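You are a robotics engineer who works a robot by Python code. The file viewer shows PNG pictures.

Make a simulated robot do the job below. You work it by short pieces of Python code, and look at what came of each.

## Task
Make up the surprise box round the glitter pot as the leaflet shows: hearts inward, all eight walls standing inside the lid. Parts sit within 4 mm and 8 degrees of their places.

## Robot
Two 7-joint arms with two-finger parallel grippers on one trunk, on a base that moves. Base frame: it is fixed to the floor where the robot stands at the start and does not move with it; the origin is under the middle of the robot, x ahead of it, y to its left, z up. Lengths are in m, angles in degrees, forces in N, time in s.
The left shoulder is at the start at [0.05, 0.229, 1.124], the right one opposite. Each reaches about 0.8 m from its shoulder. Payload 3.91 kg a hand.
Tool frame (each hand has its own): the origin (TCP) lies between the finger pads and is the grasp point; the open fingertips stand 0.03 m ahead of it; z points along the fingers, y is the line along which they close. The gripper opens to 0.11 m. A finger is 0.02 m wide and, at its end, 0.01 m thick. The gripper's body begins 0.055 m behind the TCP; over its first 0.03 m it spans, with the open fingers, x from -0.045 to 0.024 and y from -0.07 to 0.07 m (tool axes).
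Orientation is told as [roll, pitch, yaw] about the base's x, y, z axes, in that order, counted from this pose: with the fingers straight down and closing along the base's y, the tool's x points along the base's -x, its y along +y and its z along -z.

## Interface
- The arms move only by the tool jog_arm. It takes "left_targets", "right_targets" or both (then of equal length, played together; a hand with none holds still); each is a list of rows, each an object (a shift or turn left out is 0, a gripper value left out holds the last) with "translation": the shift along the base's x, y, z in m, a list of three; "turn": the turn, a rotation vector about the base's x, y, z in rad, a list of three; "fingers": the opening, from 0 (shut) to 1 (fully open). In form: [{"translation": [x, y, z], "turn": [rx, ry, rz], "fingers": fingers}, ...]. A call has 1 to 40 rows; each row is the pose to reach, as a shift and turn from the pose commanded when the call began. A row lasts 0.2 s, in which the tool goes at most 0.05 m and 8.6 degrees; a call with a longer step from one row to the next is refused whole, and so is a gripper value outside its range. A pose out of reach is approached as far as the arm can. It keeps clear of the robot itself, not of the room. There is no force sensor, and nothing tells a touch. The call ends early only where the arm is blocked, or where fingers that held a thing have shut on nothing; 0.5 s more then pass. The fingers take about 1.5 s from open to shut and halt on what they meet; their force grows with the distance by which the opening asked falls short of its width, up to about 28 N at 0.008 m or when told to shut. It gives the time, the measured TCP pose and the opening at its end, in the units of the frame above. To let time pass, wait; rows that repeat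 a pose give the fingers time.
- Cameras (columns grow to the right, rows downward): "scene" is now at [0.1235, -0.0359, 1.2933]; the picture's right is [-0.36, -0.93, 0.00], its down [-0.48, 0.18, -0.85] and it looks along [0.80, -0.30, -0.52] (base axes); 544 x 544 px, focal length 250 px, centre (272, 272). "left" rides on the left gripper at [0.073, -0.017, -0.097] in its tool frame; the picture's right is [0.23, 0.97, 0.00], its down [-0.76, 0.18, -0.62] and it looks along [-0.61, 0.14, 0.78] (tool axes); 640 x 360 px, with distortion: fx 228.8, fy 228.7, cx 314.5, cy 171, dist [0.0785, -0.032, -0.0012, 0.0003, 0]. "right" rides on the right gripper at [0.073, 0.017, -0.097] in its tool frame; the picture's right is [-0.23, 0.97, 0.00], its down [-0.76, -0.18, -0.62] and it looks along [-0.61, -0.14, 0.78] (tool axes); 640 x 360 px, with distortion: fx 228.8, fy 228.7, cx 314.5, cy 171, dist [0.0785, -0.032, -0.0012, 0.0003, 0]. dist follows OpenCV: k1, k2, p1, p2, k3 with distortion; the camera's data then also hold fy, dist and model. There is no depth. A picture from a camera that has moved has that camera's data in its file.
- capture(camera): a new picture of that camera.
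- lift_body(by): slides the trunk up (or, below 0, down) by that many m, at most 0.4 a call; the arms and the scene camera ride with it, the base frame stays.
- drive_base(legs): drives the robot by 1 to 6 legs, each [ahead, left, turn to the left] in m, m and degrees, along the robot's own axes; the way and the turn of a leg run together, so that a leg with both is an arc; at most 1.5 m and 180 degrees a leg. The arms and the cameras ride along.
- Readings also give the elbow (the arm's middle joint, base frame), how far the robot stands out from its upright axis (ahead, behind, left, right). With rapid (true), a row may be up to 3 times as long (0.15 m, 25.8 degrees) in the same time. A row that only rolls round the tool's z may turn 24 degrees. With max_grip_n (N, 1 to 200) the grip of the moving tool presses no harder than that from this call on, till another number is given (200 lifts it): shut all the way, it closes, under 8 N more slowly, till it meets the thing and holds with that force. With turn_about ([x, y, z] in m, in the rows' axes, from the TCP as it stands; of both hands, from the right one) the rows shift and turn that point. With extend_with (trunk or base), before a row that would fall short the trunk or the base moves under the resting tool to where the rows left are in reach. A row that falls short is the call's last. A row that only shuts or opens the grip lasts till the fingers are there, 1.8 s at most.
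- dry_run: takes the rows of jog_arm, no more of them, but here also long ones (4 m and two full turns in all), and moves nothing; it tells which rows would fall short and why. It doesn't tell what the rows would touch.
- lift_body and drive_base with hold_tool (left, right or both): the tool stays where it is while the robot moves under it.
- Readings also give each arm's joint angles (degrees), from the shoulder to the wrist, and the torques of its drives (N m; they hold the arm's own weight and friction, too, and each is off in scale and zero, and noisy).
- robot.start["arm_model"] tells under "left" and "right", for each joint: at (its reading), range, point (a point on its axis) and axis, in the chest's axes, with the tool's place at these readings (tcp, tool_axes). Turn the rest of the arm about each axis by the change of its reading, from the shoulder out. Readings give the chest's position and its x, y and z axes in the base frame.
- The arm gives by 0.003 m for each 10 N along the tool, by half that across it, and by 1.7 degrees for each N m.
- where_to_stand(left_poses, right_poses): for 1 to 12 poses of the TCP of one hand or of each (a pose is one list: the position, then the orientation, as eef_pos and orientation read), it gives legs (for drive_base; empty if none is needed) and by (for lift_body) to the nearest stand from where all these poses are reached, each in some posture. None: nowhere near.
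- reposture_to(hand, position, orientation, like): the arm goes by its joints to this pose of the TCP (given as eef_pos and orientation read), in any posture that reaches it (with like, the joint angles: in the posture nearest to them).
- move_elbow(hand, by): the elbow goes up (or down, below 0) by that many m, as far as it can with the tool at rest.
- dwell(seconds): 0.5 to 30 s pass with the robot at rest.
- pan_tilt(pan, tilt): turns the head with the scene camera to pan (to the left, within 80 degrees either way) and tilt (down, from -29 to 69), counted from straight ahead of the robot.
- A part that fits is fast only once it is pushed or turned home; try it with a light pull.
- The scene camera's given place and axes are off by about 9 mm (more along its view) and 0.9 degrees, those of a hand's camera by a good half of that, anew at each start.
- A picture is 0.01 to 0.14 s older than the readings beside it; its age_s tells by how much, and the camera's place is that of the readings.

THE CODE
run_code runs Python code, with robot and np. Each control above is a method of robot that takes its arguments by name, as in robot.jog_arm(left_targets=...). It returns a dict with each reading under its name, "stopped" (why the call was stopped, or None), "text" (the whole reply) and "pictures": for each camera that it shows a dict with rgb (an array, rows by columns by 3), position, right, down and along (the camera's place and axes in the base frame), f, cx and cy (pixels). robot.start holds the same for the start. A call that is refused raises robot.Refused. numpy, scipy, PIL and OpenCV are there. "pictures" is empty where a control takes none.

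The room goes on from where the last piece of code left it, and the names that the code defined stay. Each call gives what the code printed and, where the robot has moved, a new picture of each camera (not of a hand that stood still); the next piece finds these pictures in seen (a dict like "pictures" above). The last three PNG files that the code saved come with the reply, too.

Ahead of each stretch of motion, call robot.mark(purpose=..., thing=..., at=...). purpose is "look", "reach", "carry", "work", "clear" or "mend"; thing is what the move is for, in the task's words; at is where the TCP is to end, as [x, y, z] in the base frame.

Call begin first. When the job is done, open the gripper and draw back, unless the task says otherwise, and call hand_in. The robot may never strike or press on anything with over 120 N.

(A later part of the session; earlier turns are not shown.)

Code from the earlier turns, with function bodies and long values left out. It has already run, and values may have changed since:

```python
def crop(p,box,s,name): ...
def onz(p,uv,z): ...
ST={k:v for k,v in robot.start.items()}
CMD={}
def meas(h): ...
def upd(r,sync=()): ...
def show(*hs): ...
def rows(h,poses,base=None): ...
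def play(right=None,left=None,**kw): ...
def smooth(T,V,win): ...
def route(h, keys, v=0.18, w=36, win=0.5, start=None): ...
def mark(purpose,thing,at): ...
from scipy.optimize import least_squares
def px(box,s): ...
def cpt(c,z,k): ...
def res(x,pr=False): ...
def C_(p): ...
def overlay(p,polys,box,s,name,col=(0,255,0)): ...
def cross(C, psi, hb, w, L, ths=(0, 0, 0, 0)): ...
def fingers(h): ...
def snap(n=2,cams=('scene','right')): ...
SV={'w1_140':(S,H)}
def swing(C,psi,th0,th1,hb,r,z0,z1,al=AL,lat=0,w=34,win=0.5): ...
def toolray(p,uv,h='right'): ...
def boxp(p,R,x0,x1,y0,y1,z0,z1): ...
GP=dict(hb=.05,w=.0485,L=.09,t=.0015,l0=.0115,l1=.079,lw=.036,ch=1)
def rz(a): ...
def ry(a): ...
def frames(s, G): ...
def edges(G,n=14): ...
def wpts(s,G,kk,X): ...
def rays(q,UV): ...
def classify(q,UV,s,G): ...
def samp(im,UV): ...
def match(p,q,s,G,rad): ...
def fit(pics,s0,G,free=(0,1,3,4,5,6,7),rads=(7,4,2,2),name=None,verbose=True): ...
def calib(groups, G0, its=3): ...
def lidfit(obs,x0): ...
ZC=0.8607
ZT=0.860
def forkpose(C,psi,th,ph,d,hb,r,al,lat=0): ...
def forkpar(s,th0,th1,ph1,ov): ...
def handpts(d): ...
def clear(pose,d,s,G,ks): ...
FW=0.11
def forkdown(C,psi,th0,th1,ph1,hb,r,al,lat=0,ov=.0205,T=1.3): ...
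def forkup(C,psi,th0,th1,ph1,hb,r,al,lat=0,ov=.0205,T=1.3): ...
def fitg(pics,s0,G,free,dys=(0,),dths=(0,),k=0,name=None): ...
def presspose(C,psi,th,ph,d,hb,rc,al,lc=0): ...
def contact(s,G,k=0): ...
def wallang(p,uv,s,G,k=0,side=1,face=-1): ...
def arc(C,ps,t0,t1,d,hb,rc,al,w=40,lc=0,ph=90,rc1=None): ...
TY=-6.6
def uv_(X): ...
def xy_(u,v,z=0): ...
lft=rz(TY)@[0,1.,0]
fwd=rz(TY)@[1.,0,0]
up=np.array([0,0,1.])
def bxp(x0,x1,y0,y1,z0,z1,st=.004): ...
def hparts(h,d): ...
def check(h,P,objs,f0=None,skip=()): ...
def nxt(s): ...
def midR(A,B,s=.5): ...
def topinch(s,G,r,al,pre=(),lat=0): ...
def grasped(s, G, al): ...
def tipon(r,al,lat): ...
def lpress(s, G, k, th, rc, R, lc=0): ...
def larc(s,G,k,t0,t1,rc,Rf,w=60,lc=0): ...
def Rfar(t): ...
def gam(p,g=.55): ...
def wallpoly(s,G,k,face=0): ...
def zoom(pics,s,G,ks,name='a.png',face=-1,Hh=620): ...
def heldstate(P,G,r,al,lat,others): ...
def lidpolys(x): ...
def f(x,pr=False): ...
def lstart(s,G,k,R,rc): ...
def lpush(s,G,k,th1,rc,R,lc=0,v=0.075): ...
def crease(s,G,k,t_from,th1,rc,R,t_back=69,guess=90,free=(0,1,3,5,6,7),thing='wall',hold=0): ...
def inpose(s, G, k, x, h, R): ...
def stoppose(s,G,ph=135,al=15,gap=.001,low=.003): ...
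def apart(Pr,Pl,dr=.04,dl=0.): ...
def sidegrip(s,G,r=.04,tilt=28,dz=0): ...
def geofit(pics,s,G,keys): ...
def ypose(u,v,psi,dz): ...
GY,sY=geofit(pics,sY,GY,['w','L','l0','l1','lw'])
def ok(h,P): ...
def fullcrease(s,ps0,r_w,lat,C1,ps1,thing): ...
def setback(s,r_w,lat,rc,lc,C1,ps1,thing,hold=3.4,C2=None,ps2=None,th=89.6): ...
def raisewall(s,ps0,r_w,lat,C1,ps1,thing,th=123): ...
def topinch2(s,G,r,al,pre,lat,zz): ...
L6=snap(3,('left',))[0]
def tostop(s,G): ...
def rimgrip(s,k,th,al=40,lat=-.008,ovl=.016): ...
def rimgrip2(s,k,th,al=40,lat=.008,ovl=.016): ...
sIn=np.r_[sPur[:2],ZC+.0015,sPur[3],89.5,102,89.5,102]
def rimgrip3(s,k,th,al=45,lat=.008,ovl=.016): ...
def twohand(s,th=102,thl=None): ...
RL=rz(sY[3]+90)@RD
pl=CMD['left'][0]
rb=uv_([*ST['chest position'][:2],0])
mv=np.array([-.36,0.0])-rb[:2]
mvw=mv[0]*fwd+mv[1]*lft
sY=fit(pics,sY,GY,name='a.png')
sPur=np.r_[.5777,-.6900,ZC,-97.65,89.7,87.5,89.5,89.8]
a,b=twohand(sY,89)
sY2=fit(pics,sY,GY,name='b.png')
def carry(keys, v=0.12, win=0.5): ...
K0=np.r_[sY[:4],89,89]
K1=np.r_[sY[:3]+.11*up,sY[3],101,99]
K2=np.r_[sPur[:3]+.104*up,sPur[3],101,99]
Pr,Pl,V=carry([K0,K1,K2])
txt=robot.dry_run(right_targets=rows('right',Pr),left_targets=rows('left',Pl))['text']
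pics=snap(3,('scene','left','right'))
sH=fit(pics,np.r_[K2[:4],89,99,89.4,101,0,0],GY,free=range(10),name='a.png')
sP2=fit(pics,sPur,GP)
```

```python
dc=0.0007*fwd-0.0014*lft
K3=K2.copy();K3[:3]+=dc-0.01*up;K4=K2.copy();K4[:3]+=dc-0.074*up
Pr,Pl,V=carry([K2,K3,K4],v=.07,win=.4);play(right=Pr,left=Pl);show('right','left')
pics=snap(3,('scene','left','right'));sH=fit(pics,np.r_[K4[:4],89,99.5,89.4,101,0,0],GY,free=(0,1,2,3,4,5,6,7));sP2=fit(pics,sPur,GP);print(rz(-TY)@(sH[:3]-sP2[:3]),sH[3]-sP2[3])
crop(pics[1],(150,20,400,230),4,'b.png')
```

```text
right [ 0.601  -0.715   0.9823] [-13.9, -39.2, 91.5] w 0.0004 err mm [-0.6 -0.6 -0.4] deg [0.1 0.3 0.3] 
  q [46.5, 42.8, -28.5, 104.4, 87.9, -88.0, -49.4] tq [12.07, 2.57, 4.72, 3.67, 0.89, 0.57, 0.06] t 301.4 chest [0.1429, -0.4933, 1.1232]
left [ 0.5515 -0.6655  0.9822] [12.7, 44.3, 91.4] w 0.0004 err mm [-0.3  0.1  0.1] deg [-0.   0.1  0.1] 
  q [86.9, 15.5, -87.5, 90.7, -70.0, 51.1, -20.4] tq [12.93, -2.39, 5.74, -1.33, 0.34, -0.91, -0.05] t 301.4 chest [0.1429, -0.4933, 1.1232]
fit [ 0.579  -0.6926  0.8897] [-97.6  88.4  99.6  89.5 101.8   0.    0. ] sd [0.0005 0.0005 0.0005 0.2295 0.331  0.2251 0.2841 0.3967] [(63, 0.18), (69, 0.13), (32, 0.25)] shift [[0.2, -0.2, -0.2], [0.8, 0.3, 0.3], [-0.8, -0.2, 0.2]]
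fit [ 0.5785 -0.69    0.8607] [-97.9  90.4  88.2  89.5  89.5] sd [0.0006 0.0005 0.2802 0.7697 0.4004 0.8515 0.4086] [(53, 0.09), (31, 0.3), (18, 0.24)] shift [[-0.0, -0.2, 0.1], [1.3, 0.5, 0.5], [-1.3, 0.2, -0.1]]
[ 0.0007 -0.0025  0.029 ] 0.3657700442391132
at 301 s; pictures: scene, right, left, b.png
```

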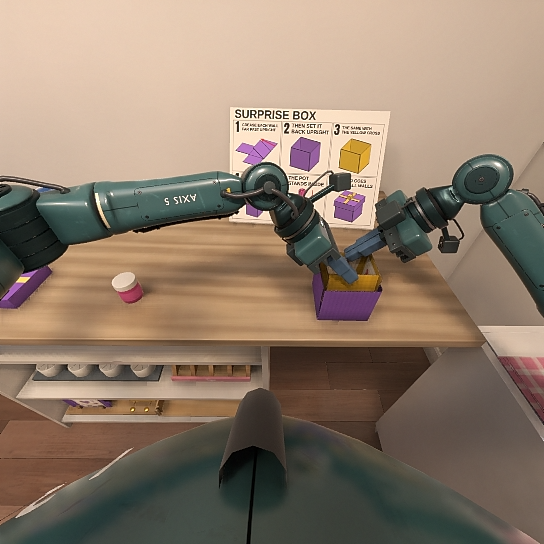

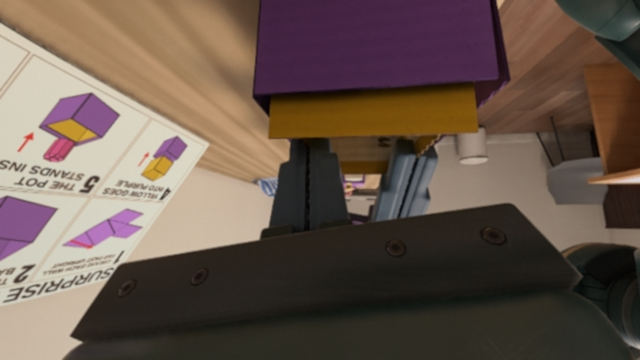

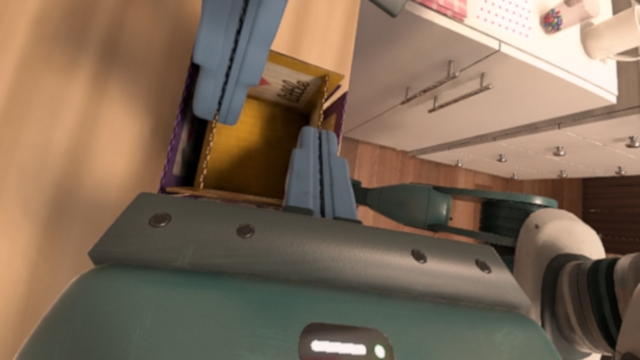

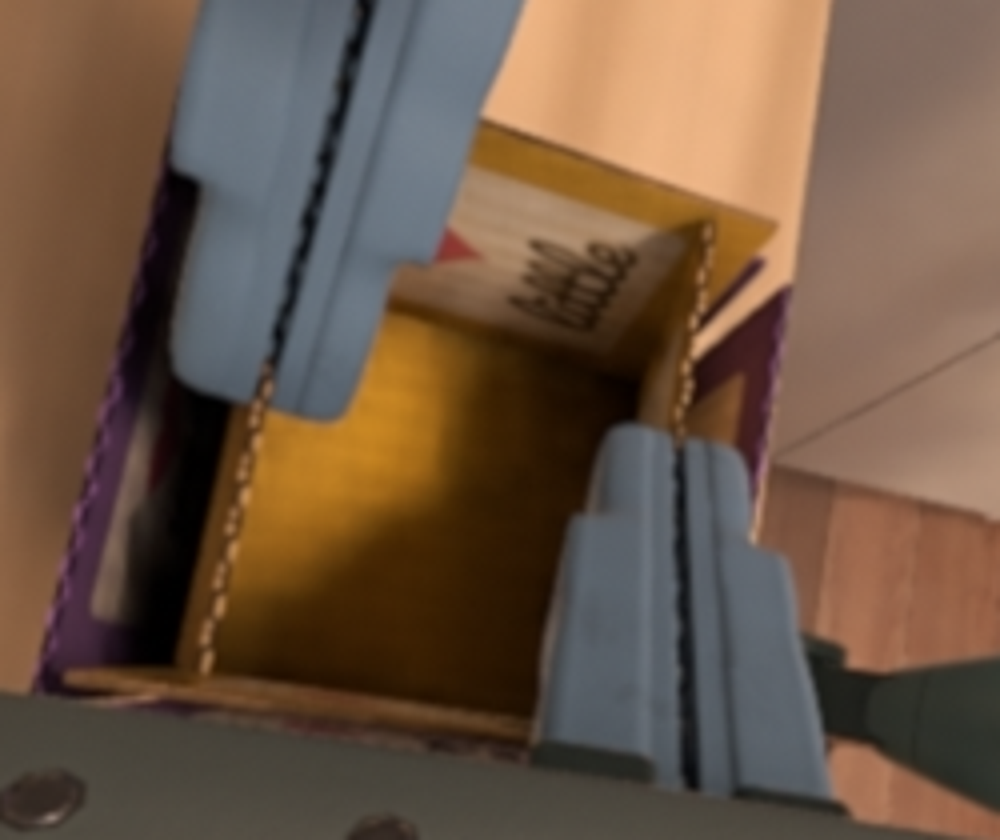

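```python
K5=K4.copy();K5[:3]+=-0.0007*fwd+0.0014*lft-0.0277*up
Pr,Pl,V=carry([K4,K5],v=.04,win=.4);play(right=Pr,left=Pl);show('right','left')
pics=snap(3,('scene','left','right'));sH=fit(pics,np.r_[K5[:4],89,99.5,89.4,101,0,0],GY,free=(0,1,2,3));sP2=fit(pics,sPur,GP,free=(0,1,3));print(rz(-TY)@(sH[:3]-sP2[:3]),sH[3]-sP2[3])
overlay(pics[1],[wallpoly(sH,GY,k) for k in range(4)]+[wallpoly(sP2,GP,k) for k in range(4)],(130,20,380,230),4,'a.png')
```

```text
right [ 0.5996 -0.7143  0.9542] [-13.8, -39.2, 91.5] w 0.0004 err mm [-1.5 -1.4 -0.8] deg [0.1 0.3 0.3] 
  q [42.7, 43.1, -29.0, 104.5, 86.1, -85.1, -51.6] tq [12.28, 1.59, 4.32, 3.87, 0.89, 0.66, 0.04] t 302.9 chest [0.1424, -0.4927, 1.1245]
left [ 0.5519 -0.6634  0.9551] [12.7, 44.4, 91.3] w 0.0004 err mm [0.6 0.7 0.7] deg [-0.1  0.1  0. ] 
  q [85.0, 15.7, -90.1, 90.8, -70.9, 48.2, -21.9] tq [13.26, -2.27, 6.12, -0.02, 0.36, -0.93, 0.07] t 302.9 chest [0.1424, -0.4927, 1.1245]
fit [ 0.5783 -0.6903  0.8628] [-97.7  89.   99.5  89.4 101.    0.    0. ] sd [0.0006 0.0006 0.0005 0.2587] [(52, 0.2), (75, 0.21), (10, 0.09)] shift [[-0.0, -0.6, -0.0], [0.4, 0.2, 0.2], [-0.1, -0.4, -0.0]]
fit [ 0.579  -0.6895  0.8607] [-97.8  89.7  87.5  89.5  89.8] sd [0.0004 0.0004 0.128 ] [(78, 0.12), (97, 0.17), (60, 0.1)] shift [[-0.2, -0.3, 0.1], [0.8, 0.8, 1.1], [-1.0, -0.3, -0.5]]
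[-0.0006 -0.0009  0.0021] 0.07536317001965642
at 303 s; pictures: scene, right, left, a.png
```

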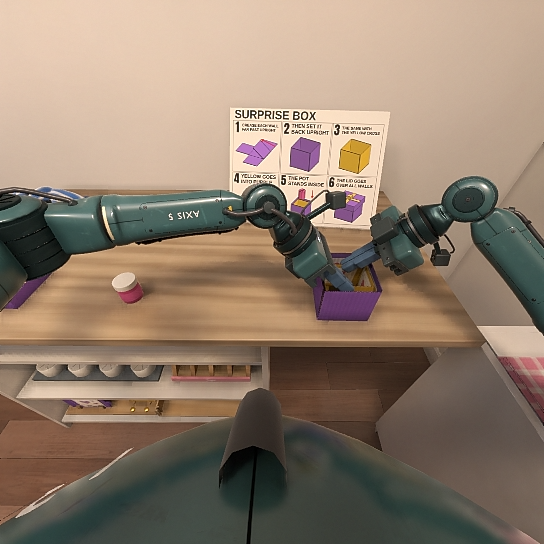

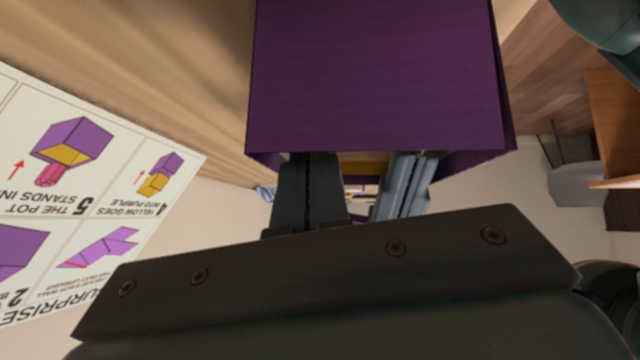

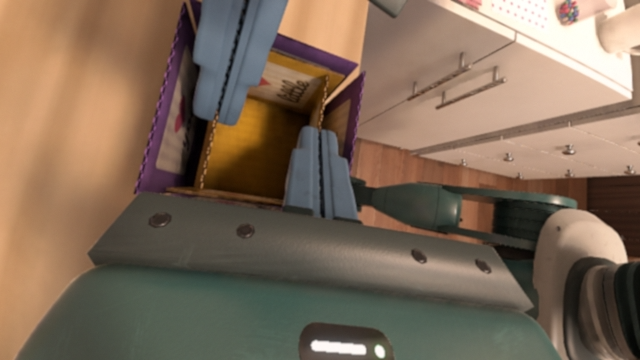

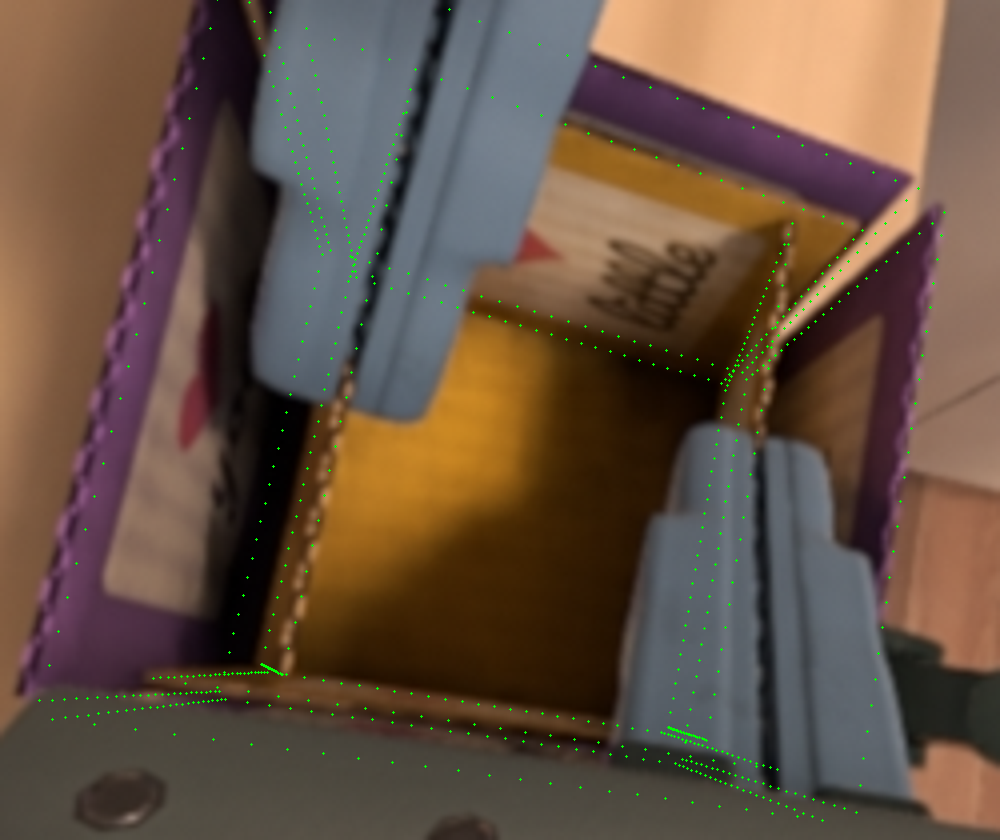

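```python
pr,Rr=CMD['right'];pl,Rl=CMD['left']
RPARK=xy_(.085,-.285,.20);Rpk=rimgrip2(sPur,3,90)[1]
mark('clear','yellow box',RPARK)
play(right=[(pr,Rr,.007/FW)],left=[(pl,Rl,.007/FW)])
RV=rimgrip3(sPur,1,90,al=0)[1];Rv2=rimgrip3(sPur,1,90,al=20)[1]
Pr=route('right',[(pr+0.045*up,Rr,None,.06),(RPARK,Rpk,.4)],v=.14,win=.4);Pl=route('left',[(pl+0.045*up,Rl,None,.06),(sPur[:3]+0.15*up+0.012*lft,Rv2,.25)],v=.1,win=.4)
assert apart(Pr,Pl,.02,.02)>.008
txt=robot.dry_run(right_targets=rows('right',Pr))['text'];print(txt)
play(right=Pr,left=Pl);show('right','left')
pics=snap(3,('scene','left','right'));sP2=fit(pics,sPur,GP,name='a.png')
crop(gam(pics[1],.7),(190,0,440,220),4.5,'b.png')
```

```text
hands apart 0.016 0
every row is in reach
right [ 0.5487 -0.8283  1.0608] [0.3, -39.9, 82.5] w 0.0449 err mm [-2.3 -0.9  0.8] deg [-0.1  0.2  0.3] 
  q [55.7, 58.4, -25.8, 95.9, 110.5, -102.9, -50.9] tq [11.18, 4.14, 5.27, 1.91, 0.56, 0.29, 0.03] t 306.6 chest [0.1422, -0.4927, 1.1223]
left [ 0.5787 -0.6784  1.0111] [-0.1, 20.0, 82.3] w 0.0266 err mm [-0.4 -0.3  0.4] deg [-0.  -0.1 -0. ] 
  q [102.1, 0.4, -93.7, 74.7, -71.3, 70.7, -18.4] tq [13.12, 0.1, 5.31, -2.29, 0.26, -0.16, 0.14] t 306.6 chest [0.1422, -0.4927, 1.1223]
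fit [ 0.5793 -0.689   0.8607] [-97.7  90.1  87.4  89.2  90. ] sd [0.0005 0.0005 0.1328 0.254  0.2253 0.1568 0.2065] [(108, 0.12), (120, 0.3), (113, 0.32)] shift [[-0.4, -0.4, -0.0], [0.7, 0.1, 0.5], [-0.5, 0.8, -0.6]]
at 307 s; pictures: scene, right, left, a.png, b.png
```

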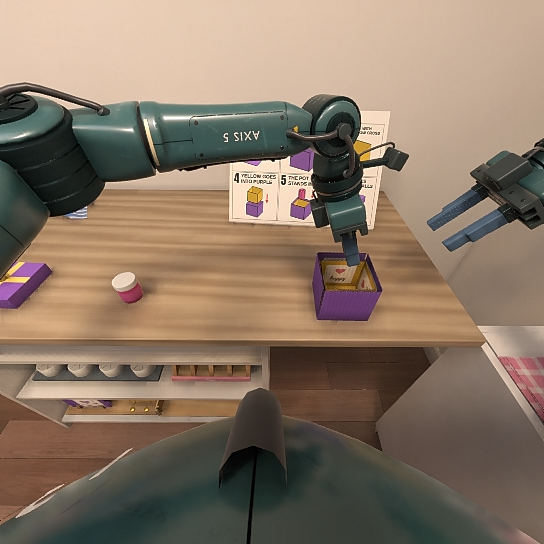

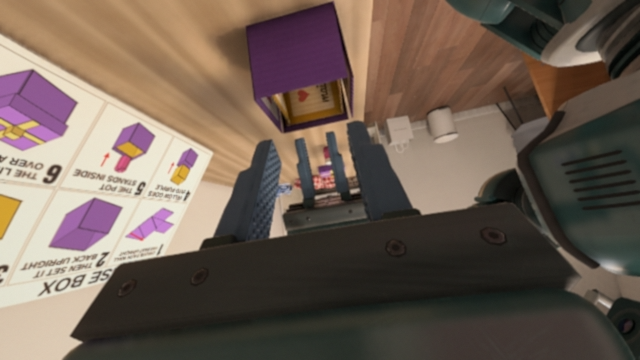

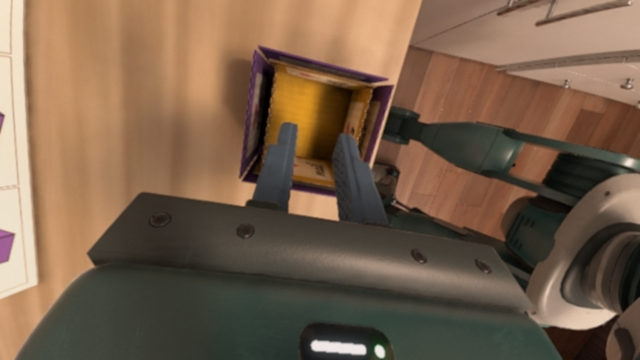

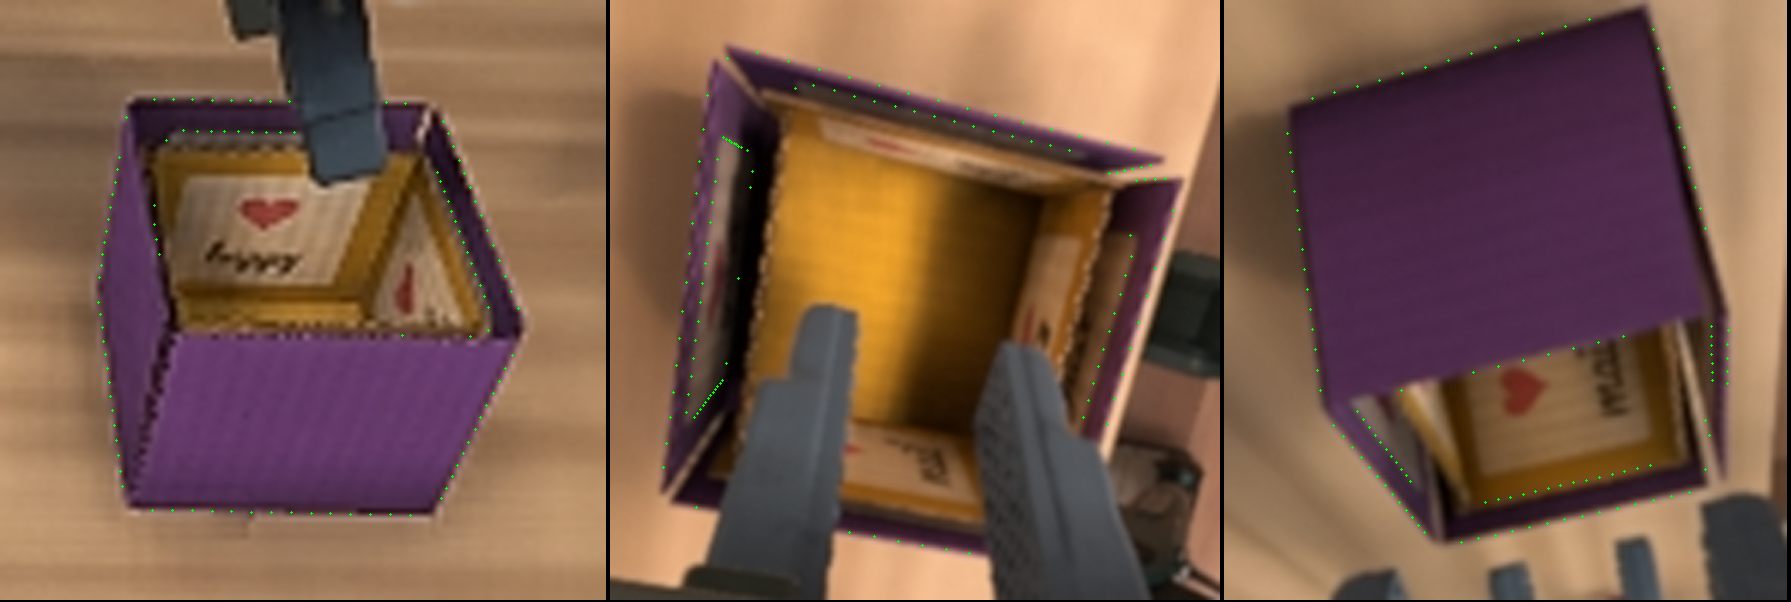

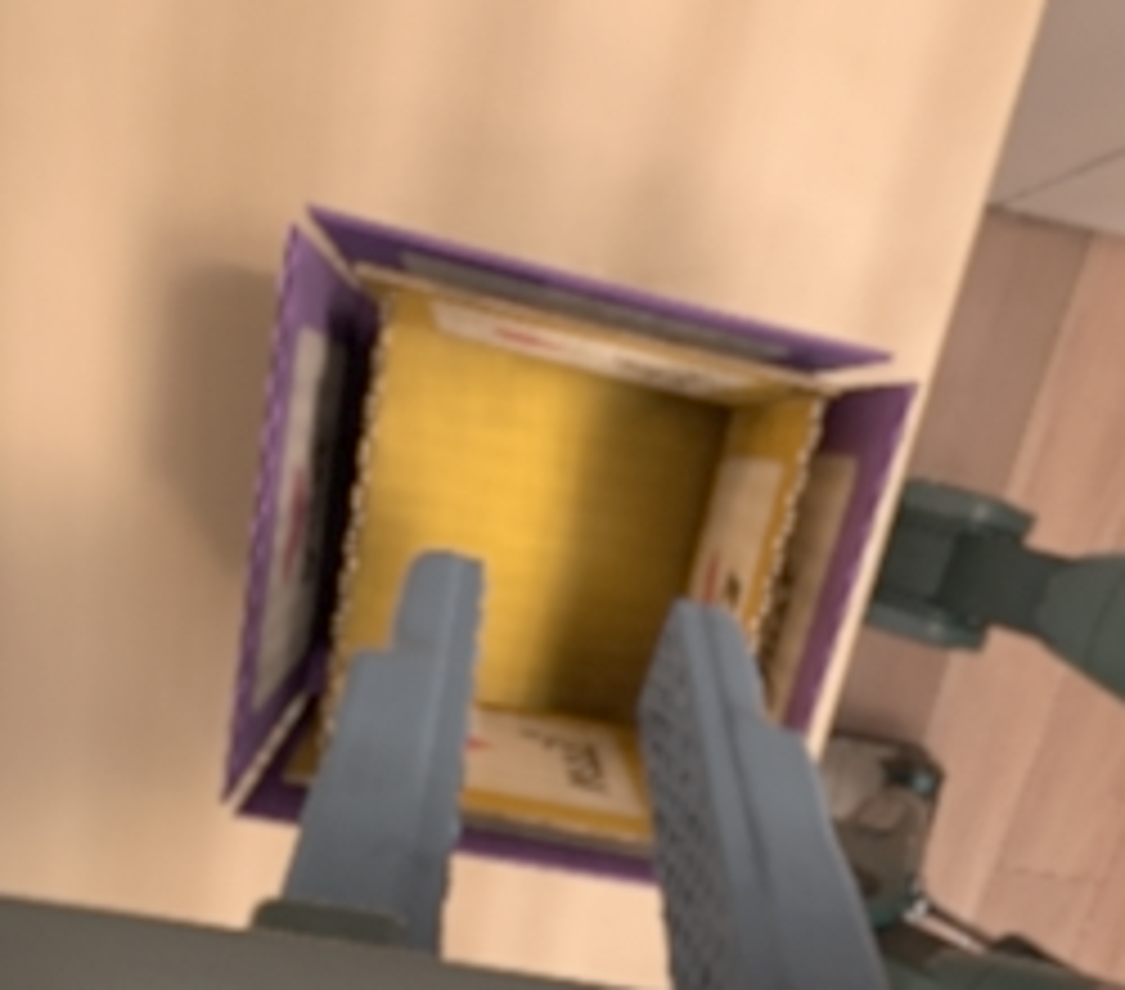

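```python
SV['nested']=pics;q=C_(pics[1]);z_=px((190,0),4.5);sPur=sP2.copy()
def loc(uv,h): return (rz(-sPur[3])@(onz(q,z_(*uv),ZC+h)-sPur[:3])*1000).round(1)[:2]
print('purple',[loc(u,.09) for u in[(306,203),(893,357),(293,224),(220,800),(234,813),(919,382)]])
print('yellow',[loc(u,.0818) for u in[(352,268),(838,388),(283,778),(640,845),(388,290),(322,745),(818,400),(752,655)]])
print('yellow floor corner',loc((730,408),.0023),loc((540,712),.0023))
sYin=fitg(pics,np.r_[sPur[:2],ZC+.0015,sPur[3],89,93,89.4,94],GY,(0,1,3,4,5,6,7),dths=(0,-2,2),k=1);print(rz(-sPur[3])@(sYin[:3]-sPur[:3]))
crop(pics[0],(100,262,155,312),16,'a.png')
```

```text
purple [array([52.3, 49.6]), array([ 51.8, -48.3]), array([49. , 51.2]), array([-48.2,  52.1]), array([-50.3,  49.4]), array([ 49., -54.])]
yellow [array([45.9, 42.6]), array([ 46. , -43.2]), array([-44.9,  42.6]), array([-45.8, -29.5]), array([44. , 36.4]), array([-36.8,  36.3]), array([ 43.4, -40.3]), array([ -3.1, -41.5])]
yellow floor corner [ 43.5 -42.9] [-42.7 -12.4]
fit [ 0.5777 -0.6902  0.8622] [-97.6  89.   92.6  90.4  95.7] sd [0.0006 0.0006 0.2241 0.3223 0.3897 0.2568 0.435 ] [(90, 0.18), (82, 0.14), (56, 0.21)] shift [[-0.3, -0.3, 0.1], [0.9, -0.2, -0.1], [-0.4, 0.6, 0.0]]
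[ 0.0014 -0.0015  0.0015]
at 307 s; pictures: a.png
```

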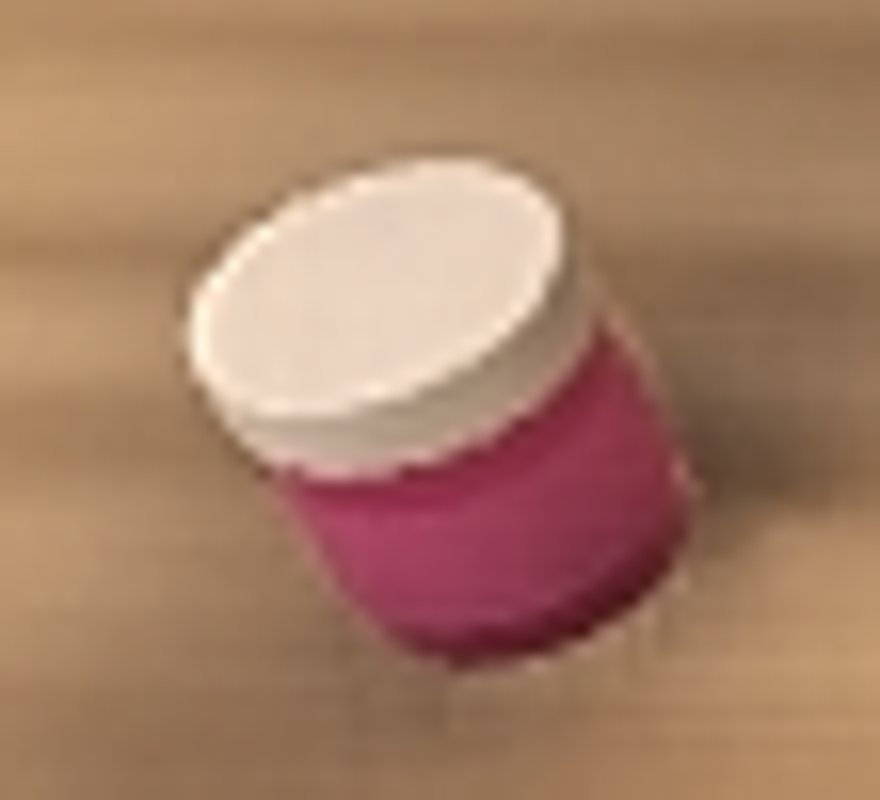

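```python
sPur=np.r_[.5788,-.6895,ZC,-97.7,89.9,87.5,89.3,89.9]
sYin=np.r_[sPur[:3]+rz(sPur[3])@[.0006,-.001,.0015],-97.65,89,92.6,89.5,95.6]
RV=rimgrip3(sYin,1,90,al=0)[1];c=sYin[:3]+(0.068+.03)*up
Pl=route('left',[(c+0.028*up,RV,.33),(c,RV,.38,.06)],v=.1,w=39,win=.3);check('left',Pl,[(sYin,GY),(sPur,GP)]);ok('left',Pl)
mark('work','walls of the yellow box',c);play(left=Pl+[(c,RV,d/FW) for d in(.050,.057,.062,.0668)]);show('left')
pics=snap(2,('scene','left','right'));sYin=fit(pics,np.r_[sYin[:4],89,90,89.5,90],GY)
POT=onz(C_(SV['nested'][0]),px((100,262),16)(375,288),ZT+.05);print(POT,uv_(POT))
g=POT+0.012*up
Pl=[(c,RV,.058/FW)]+route('left',[(c+0.055*up,RV,.058/FW),(g+0.085*up-0.04*lft,RV,.7),(g+0.05*up,RV,.7,.1)],v=.22,win=.4,start=(c,RV,.058/FW));check('left',Pl[2:],[(sYin,GY),(sPur,GP)]);ok('left',Pl)
mark('reach','glitter pot',g);play(left=Pl);show('left')
pics=snap(3,('scene','left','right'));sYin=fit((pics[0],pics[2]),sYin,GY);fit((pics[0],pics[2]),sPur,GP)
def circ(c,r,n=12): return [np.array(c)+r*np.array([np.cos(a),np.sin(a),0]) for a in np.arange(n)*2*np.pi/n]
overlay(pics[1],[circ(POT,.022)],(200,0,440,200),4.5,'a.png')
```

```text
7 rows {'f+:o0w1': (8.7, 6), 'f+:o1w1': (16.3, 6), 'f-:o0w3': (4.6, 6), 'f-:o1w3': (14.5, 6)}
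left [ 0.5771 -0.6903  0.9613] [-0.1, -0.2, 82.3] w 0.0673 err mm [-0.6 -0.3  1.1] deg [ 0.2 -0.1 -0.1] 
  q [101.6, -15.3, -101.9, 57.9, -72.6, 83.6, -20.2] tq [12.88, 0.03, 3.82, -3.22, 0.17, 0.24, 0.18] t 308.9 chest [0.1422, -0.4928, 1.1223]
fit [ 0.578  -0.6911  0.8622] [-97.6  89.1  90.   91.1  88.8] sd [0.0005 0.0006 0.2234 0.3117 0.2745 0.4334 0.2764] [(44, 0.17), (131, 0.17), (42, 0.37)] shift [[-0.2, -0.3, 0.1], [1.1, 0.2, -0.1], [-0.7, 0.5, -0.1]]
[ 0.6386 -0.2532  0.91  ] [0.106  0.2955 0.05  ]
15 rows {'f-:o1w3': (19.1, 0)}
left [ 0.6392 -0.2523  0.9721] [0.0, 0.1, 82.1] w 0.0753 err mm [0.6 0.9 0.1] deg [-0.1  0.  -0.2] 
  q [108.1, 56.7, -106.9, 99.8, -80.5, 86.7, -50.1] tq [10.38, -3.16, 5.31, -2.8, 0.11, 0.1, 0.27] t 313.2 chest [0.1426, -0.4927, 1.1245]
fit [ 0.5762 -0.6899  0.8622] [-97.9  91.1  90.5  89.8  89.2] sd [0.0008 0.0011 0.5193 1.1722 0.5689 0.5924 0.4367] [(95, 0.13), (68, 0.22)] shift [[-0.1, -0.1, -0.0], [0.0, -0.1, -0.1]]
fit [ 0.5782 -0.6889  0.8607] [-97.5  91.2  87.8  88.9  90.2] sd [0.0007 0.0007 0.302  0.4927 0.3217 0.3545 0.2932] [(119, 0.19), (114, 0.22)] shift [[-0.2, -0.1, -0.1], [0.0, 0.4, -0.3]]
at 313 s; pictures: scene, left, a.png
```

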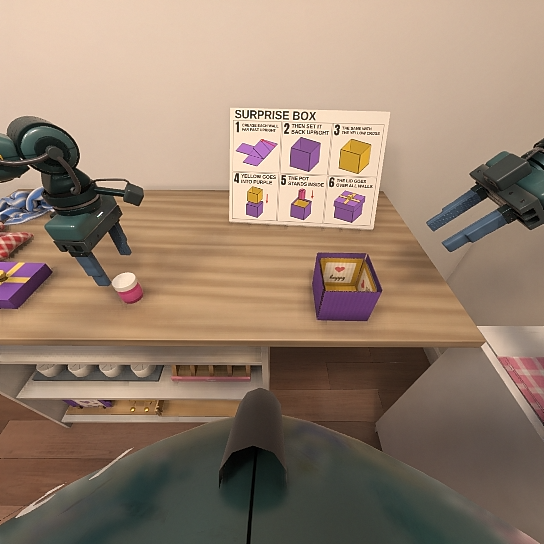

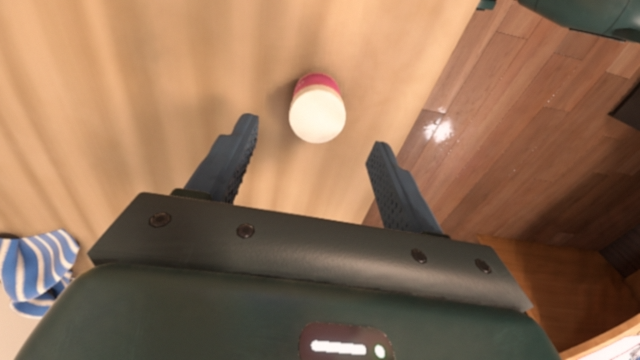

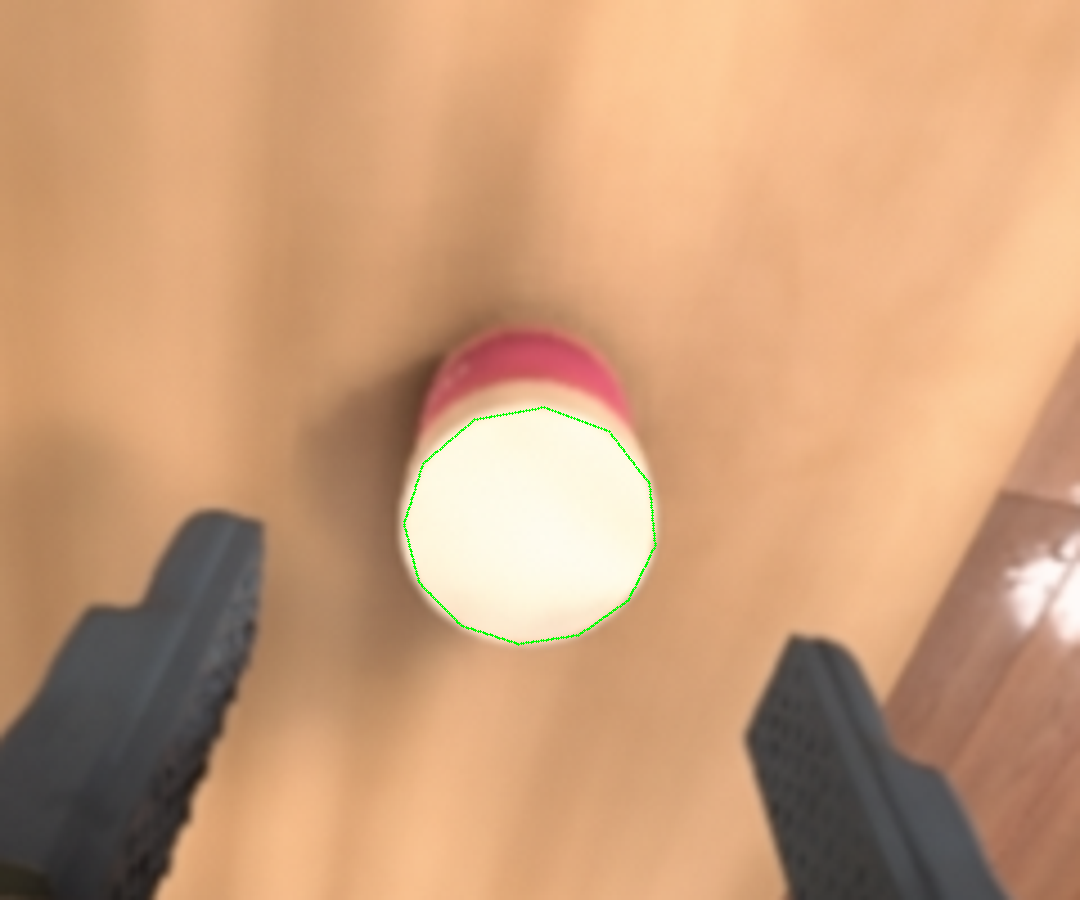

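```python
play(left=route('left',[(g,RV,.54)],v=.08,win=.4));play(left=[(g,RV,0.0)],max_grip_n=12);show('left');mg=meas('left')[0]
HL=snap(2,('left',))[0];overlay(HL,[circ(POT,.022,24)],(220,60,420,240),3,'b.png');assert .04<ST['left_grip_width']<.047
PT=np.array([.5781,-.6900,g[2]+.003])
Pl=route('left',[(g+0.06*up,RV),(g+0.115*up-0.12*lft,RV),(PT+0.113*up+0.02*lft,RV),(PT+0.10*up,RV,None,.08)],v=.2,win=.5);ok('left',Pl)
mark('carry','glitter pot',PT);play(left=Pl);show('left')
pics=snap(3,('scene','left','right'));t=fit(pics,sYin,GY);t2=fit(pics,sPur,GP)
overlay(pics[1],[circ(meas('left')[0]-0.012*up,.022,24),circ(np.r_[PT[:2],ZT+.003],.022,24)],(220,0,420,240),3.5,'a.png')
```

```text
left [ 0.6386 -0.2536  0.9212] [0.3, 0.0, 82.2] w 0.0428 err mm [ 0.  -0.4 -0.8] deg [ 0.   0.3 -0.1] 
  q [104.3, 56.1, -110.8, 100.1, -83.5, 80.1, -49.5] tq [10.32, -2.18, 5.33, -1.52, 0.19, 0.12, 0.15] t 316.3 chest [0.1425, -0.4929, 1.1222]
left [ 0.5786 -0.6907  1.0267] [0.3, 0.0, 82.2] w 0.0428 err mm [ 0.5 -0.7  1.7] deg [ 0.   0.3 -0.1] 
  q [107.6, -16.0, -98.0, 53.8, -68.6, 89.9, -22.8] tq [13.06, 1.34, 4.43, -3.1, 0.08, 0.06, 0.21] t 320.1 chest [0.1425, -0.493, 1.1226]
fit [ 0.5774 -0.6911  0.8622] [-97.9  88.1  90.1  90.4  88.6] sd [0.0005 0.0006 0.2588 1.6358 0.2977 0.4441 0.241 ] [(73, 0.21), (97, 0.19), (47, 0.2)] shift [[-0.0, -0.3, -0.0], [0.9, 0.2, 0.1], [-0.6, 0.8, -0.1]]
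fit [ 0.5793 -0.6895  0.8607] [-97.4  91.   87.6  89.1  90. ] sd [0.0005 0.0005 0.189  0.4927 0.2259 0.1806 0.1705] [(107, 0.18), (103, 0.25), (89, 0.22)] shift [[-0.1, -0.4, -0.0], [0.9, 0.4, 0.4], [-0.7, 0.6, -0.5]]
at 320 s; pictures: scene, left, b.png, a.png
```

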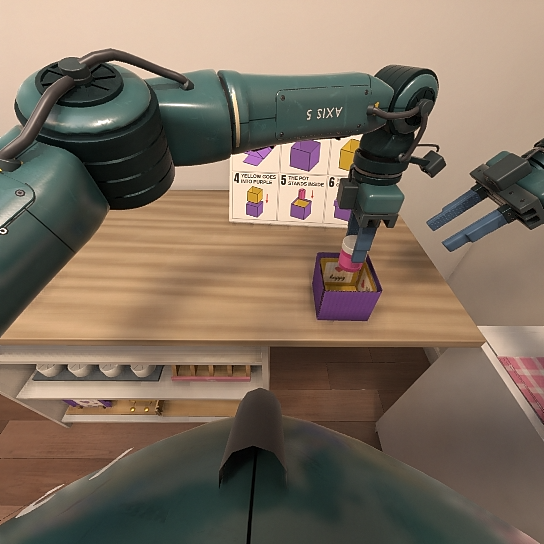

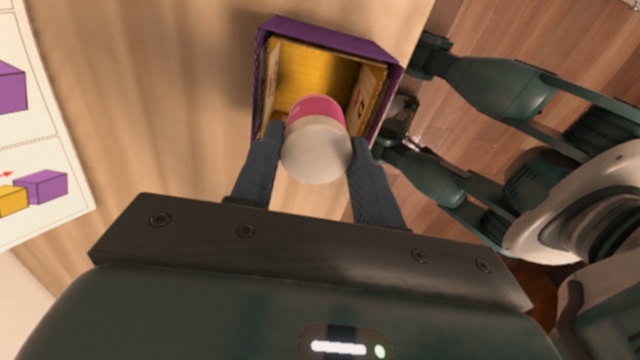

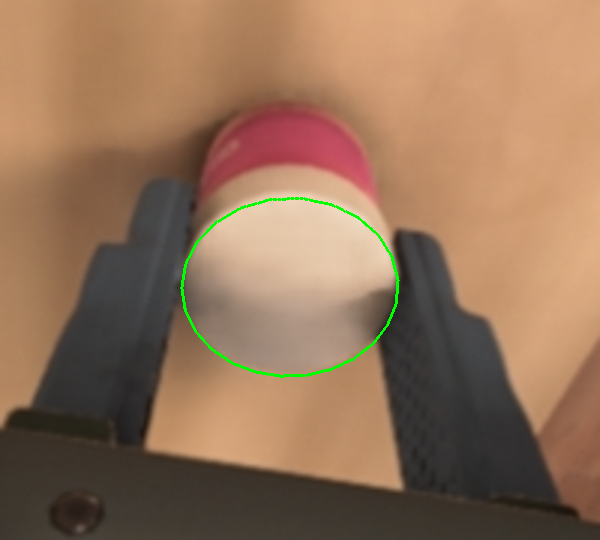

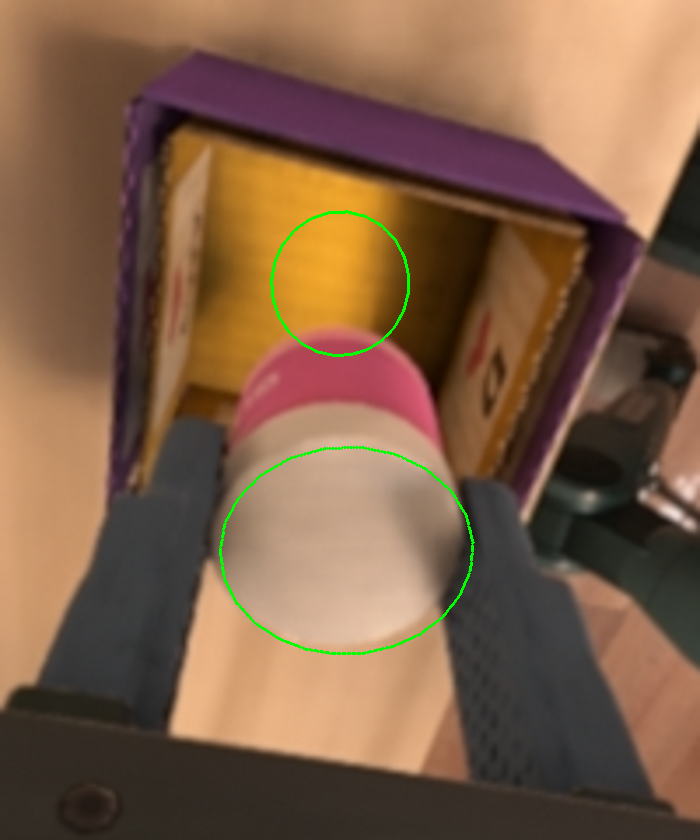

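```python
PT2=PT+[-.0003,.0005,0]
play(left=route('left',[(PT2+0.012*up,RV),(PT2-0.0003*up,RV,None,.025)],v=.08,win=.4));show('left')
mark('clear','glitter pot',PT2+0.10*up)
play(left=[(*CMD['left'],.051/FW)]);show('left')
Rv2=rimgrip3(sPur,1,90,al=14)[1]
Pl=route('left',[(PT2+0.07*up,RV,.051/FW,.1),(PT2+0.10*up+0.012*lft,Rv2,.5)],v=.14,win=.4);check('left',Pl,[(sYin,GY),(sPur,GP)]);play(left=Pl)
pics=snap(3,('scene','left','right'));SV['pot_in']=pics;t=fit(pics,sYin,GY);t2=fit(pics,sPur,GP)
crop(gam(pics[1],.7),(190,0,440,220),4.5,'b.png')
```

```text
left [ 0.5778 -0.6889  0.9252] [0.3, 0.0, 82.2] w 0.0428 err mm [0.  0.6 0.5] deg [ 0.   0.3 -0.1] 
  q [98.1, -15.6, -104.3, 57.9, -74.2, 80.5, -20.2] tq [13.2, -0.17, 3.7, -3.06, 0.15, 0.12, 0.16] t 322.3 chest [0.1425, -0.493, 1.1226]
left [ 0.5777 -0.689   0.9252] [0.3, 0.0, 82.2] w 0.0506 err mm [-0.1  0.5  0.5] deg [ 0.   0.3 -0.1] 
  q [98.1, -15.6, -104.3, 57.9, -74.2, 80.5, -20.2] tq [12.97, -0.22, 4.48, -2.6, 0.23, 0.13, 0.19] t 322.9 chest [0.1424, -0.4929, 1.1226]
8 rows {'f+:o0w1': (3.6, 1), 'f+:o1w1': (10.3, 0), 'f-:o0w3': (2.1, 0), 'f-:o1w3': (9.9, 1)}
fit [ 0.5777 -0.691   0.8622] [-97.7  88.9  90.   90.6  89. ] sd [0.0005 0.0006 0.1771 0.2652 0.2799 0.2496 0.2739] [(75, 0.24), (137, 0.16), (62, 0.2)] shift [[-0.1, -0.4, 0.0], [1.1, 0.3, -0.1], [-0.7, 0.7, -0.1]]
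fit [ 0.5796 -0.6895  0.8607] [-97.7  90.5  87.6  89.3  90.1] sd [0.0005 0.0005 0.1585 0.2443 0.2645 0.1639 0.2614] [(110, 0.12), (87, 0.21), (115, 0.3)] shift [[-0.2, -0.6, 0.0], [1.0, 0.4, 0.6], [-0.7, 0.7, -0.6]]
at 325 s; pictures: scene, left, b.png
```

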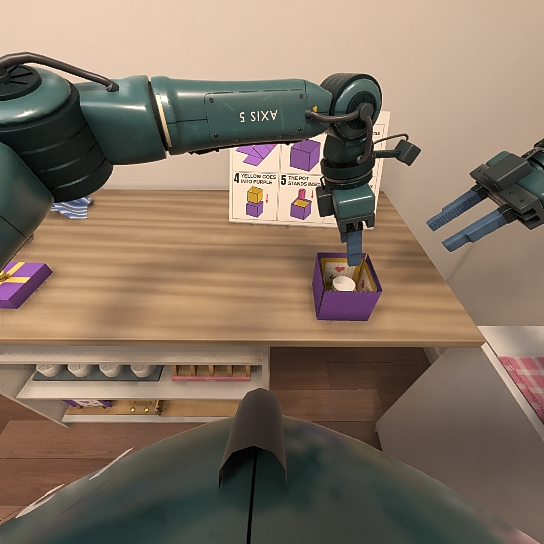

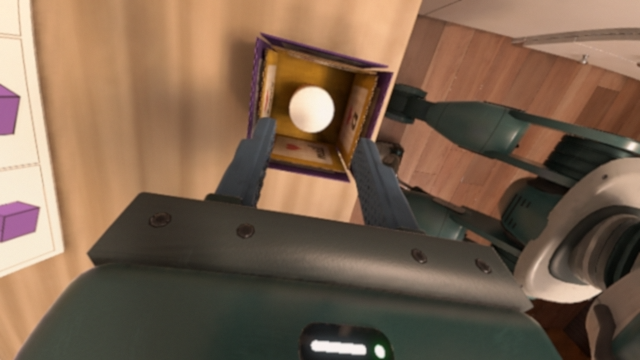

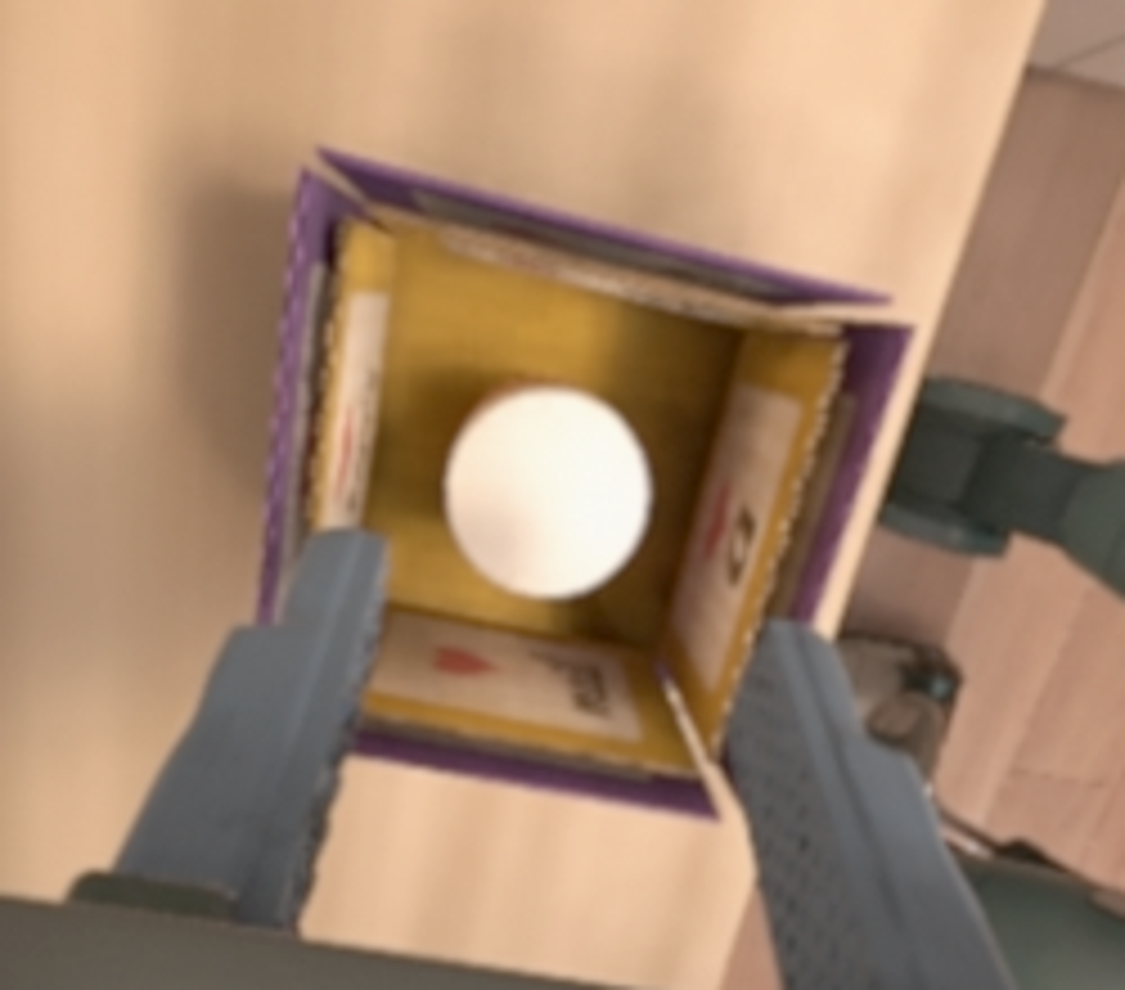

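```python
q=C_(pics[1])
print('purple right',[loc(u,.09) for u in[(316,148),(892,299)]],'far',[loc(u,.09) for u in[(304,168),(262,610)]],'front',[loc(u,.09) for u in[(914,324),(808,615)]],'left',[loc(u,.09) for u in[(355,750),(720,819)]])
print('yellow far',[loc(u,.0818) for u in[(344,222),(307,525)]],'front',[loc(u,.0818) for u in[(842,342),(716,752)]],'floor',[loc(u,.0023) for u in[(745,328),(662,650),(385,607)]])
Q=np.array([loc(u,.0523) for u in[(445,490),(548,386),(652,492),(548,599),(475,417),(622,418),(621,567),(474,566)]]);so=least_squares(lambda c:np.linalg.norm(Q-c[:2],axis=1)-c[2],[0,0,22]);print('pot',so.x)
crop(L6,(370,88,525,212),8,'a.png')
```

```text
purple right [array([52.1, 50.5]), array([ 52.2, -46.8])] far [array([49., 52.]), array([-23.6,  51.9])] front [array([ 49.4, -51.9]), array([ -3.1, -50.6])] left [array([-48.7,  31.1]), array([-49.4, -46.4])]
yellow far [array([43.4, 46.2]), array([-8. , 46.7])] front [array([ 44.4, -43.2]), array([-37.7, -43.7])] floor [array([ 44.5, -42.4]), array([-40.4, -43.9]), array([-44.1,  34.8])]
pot [ 2.298   0.6517 22.5595]
at 325 s; pictures: a.png
```

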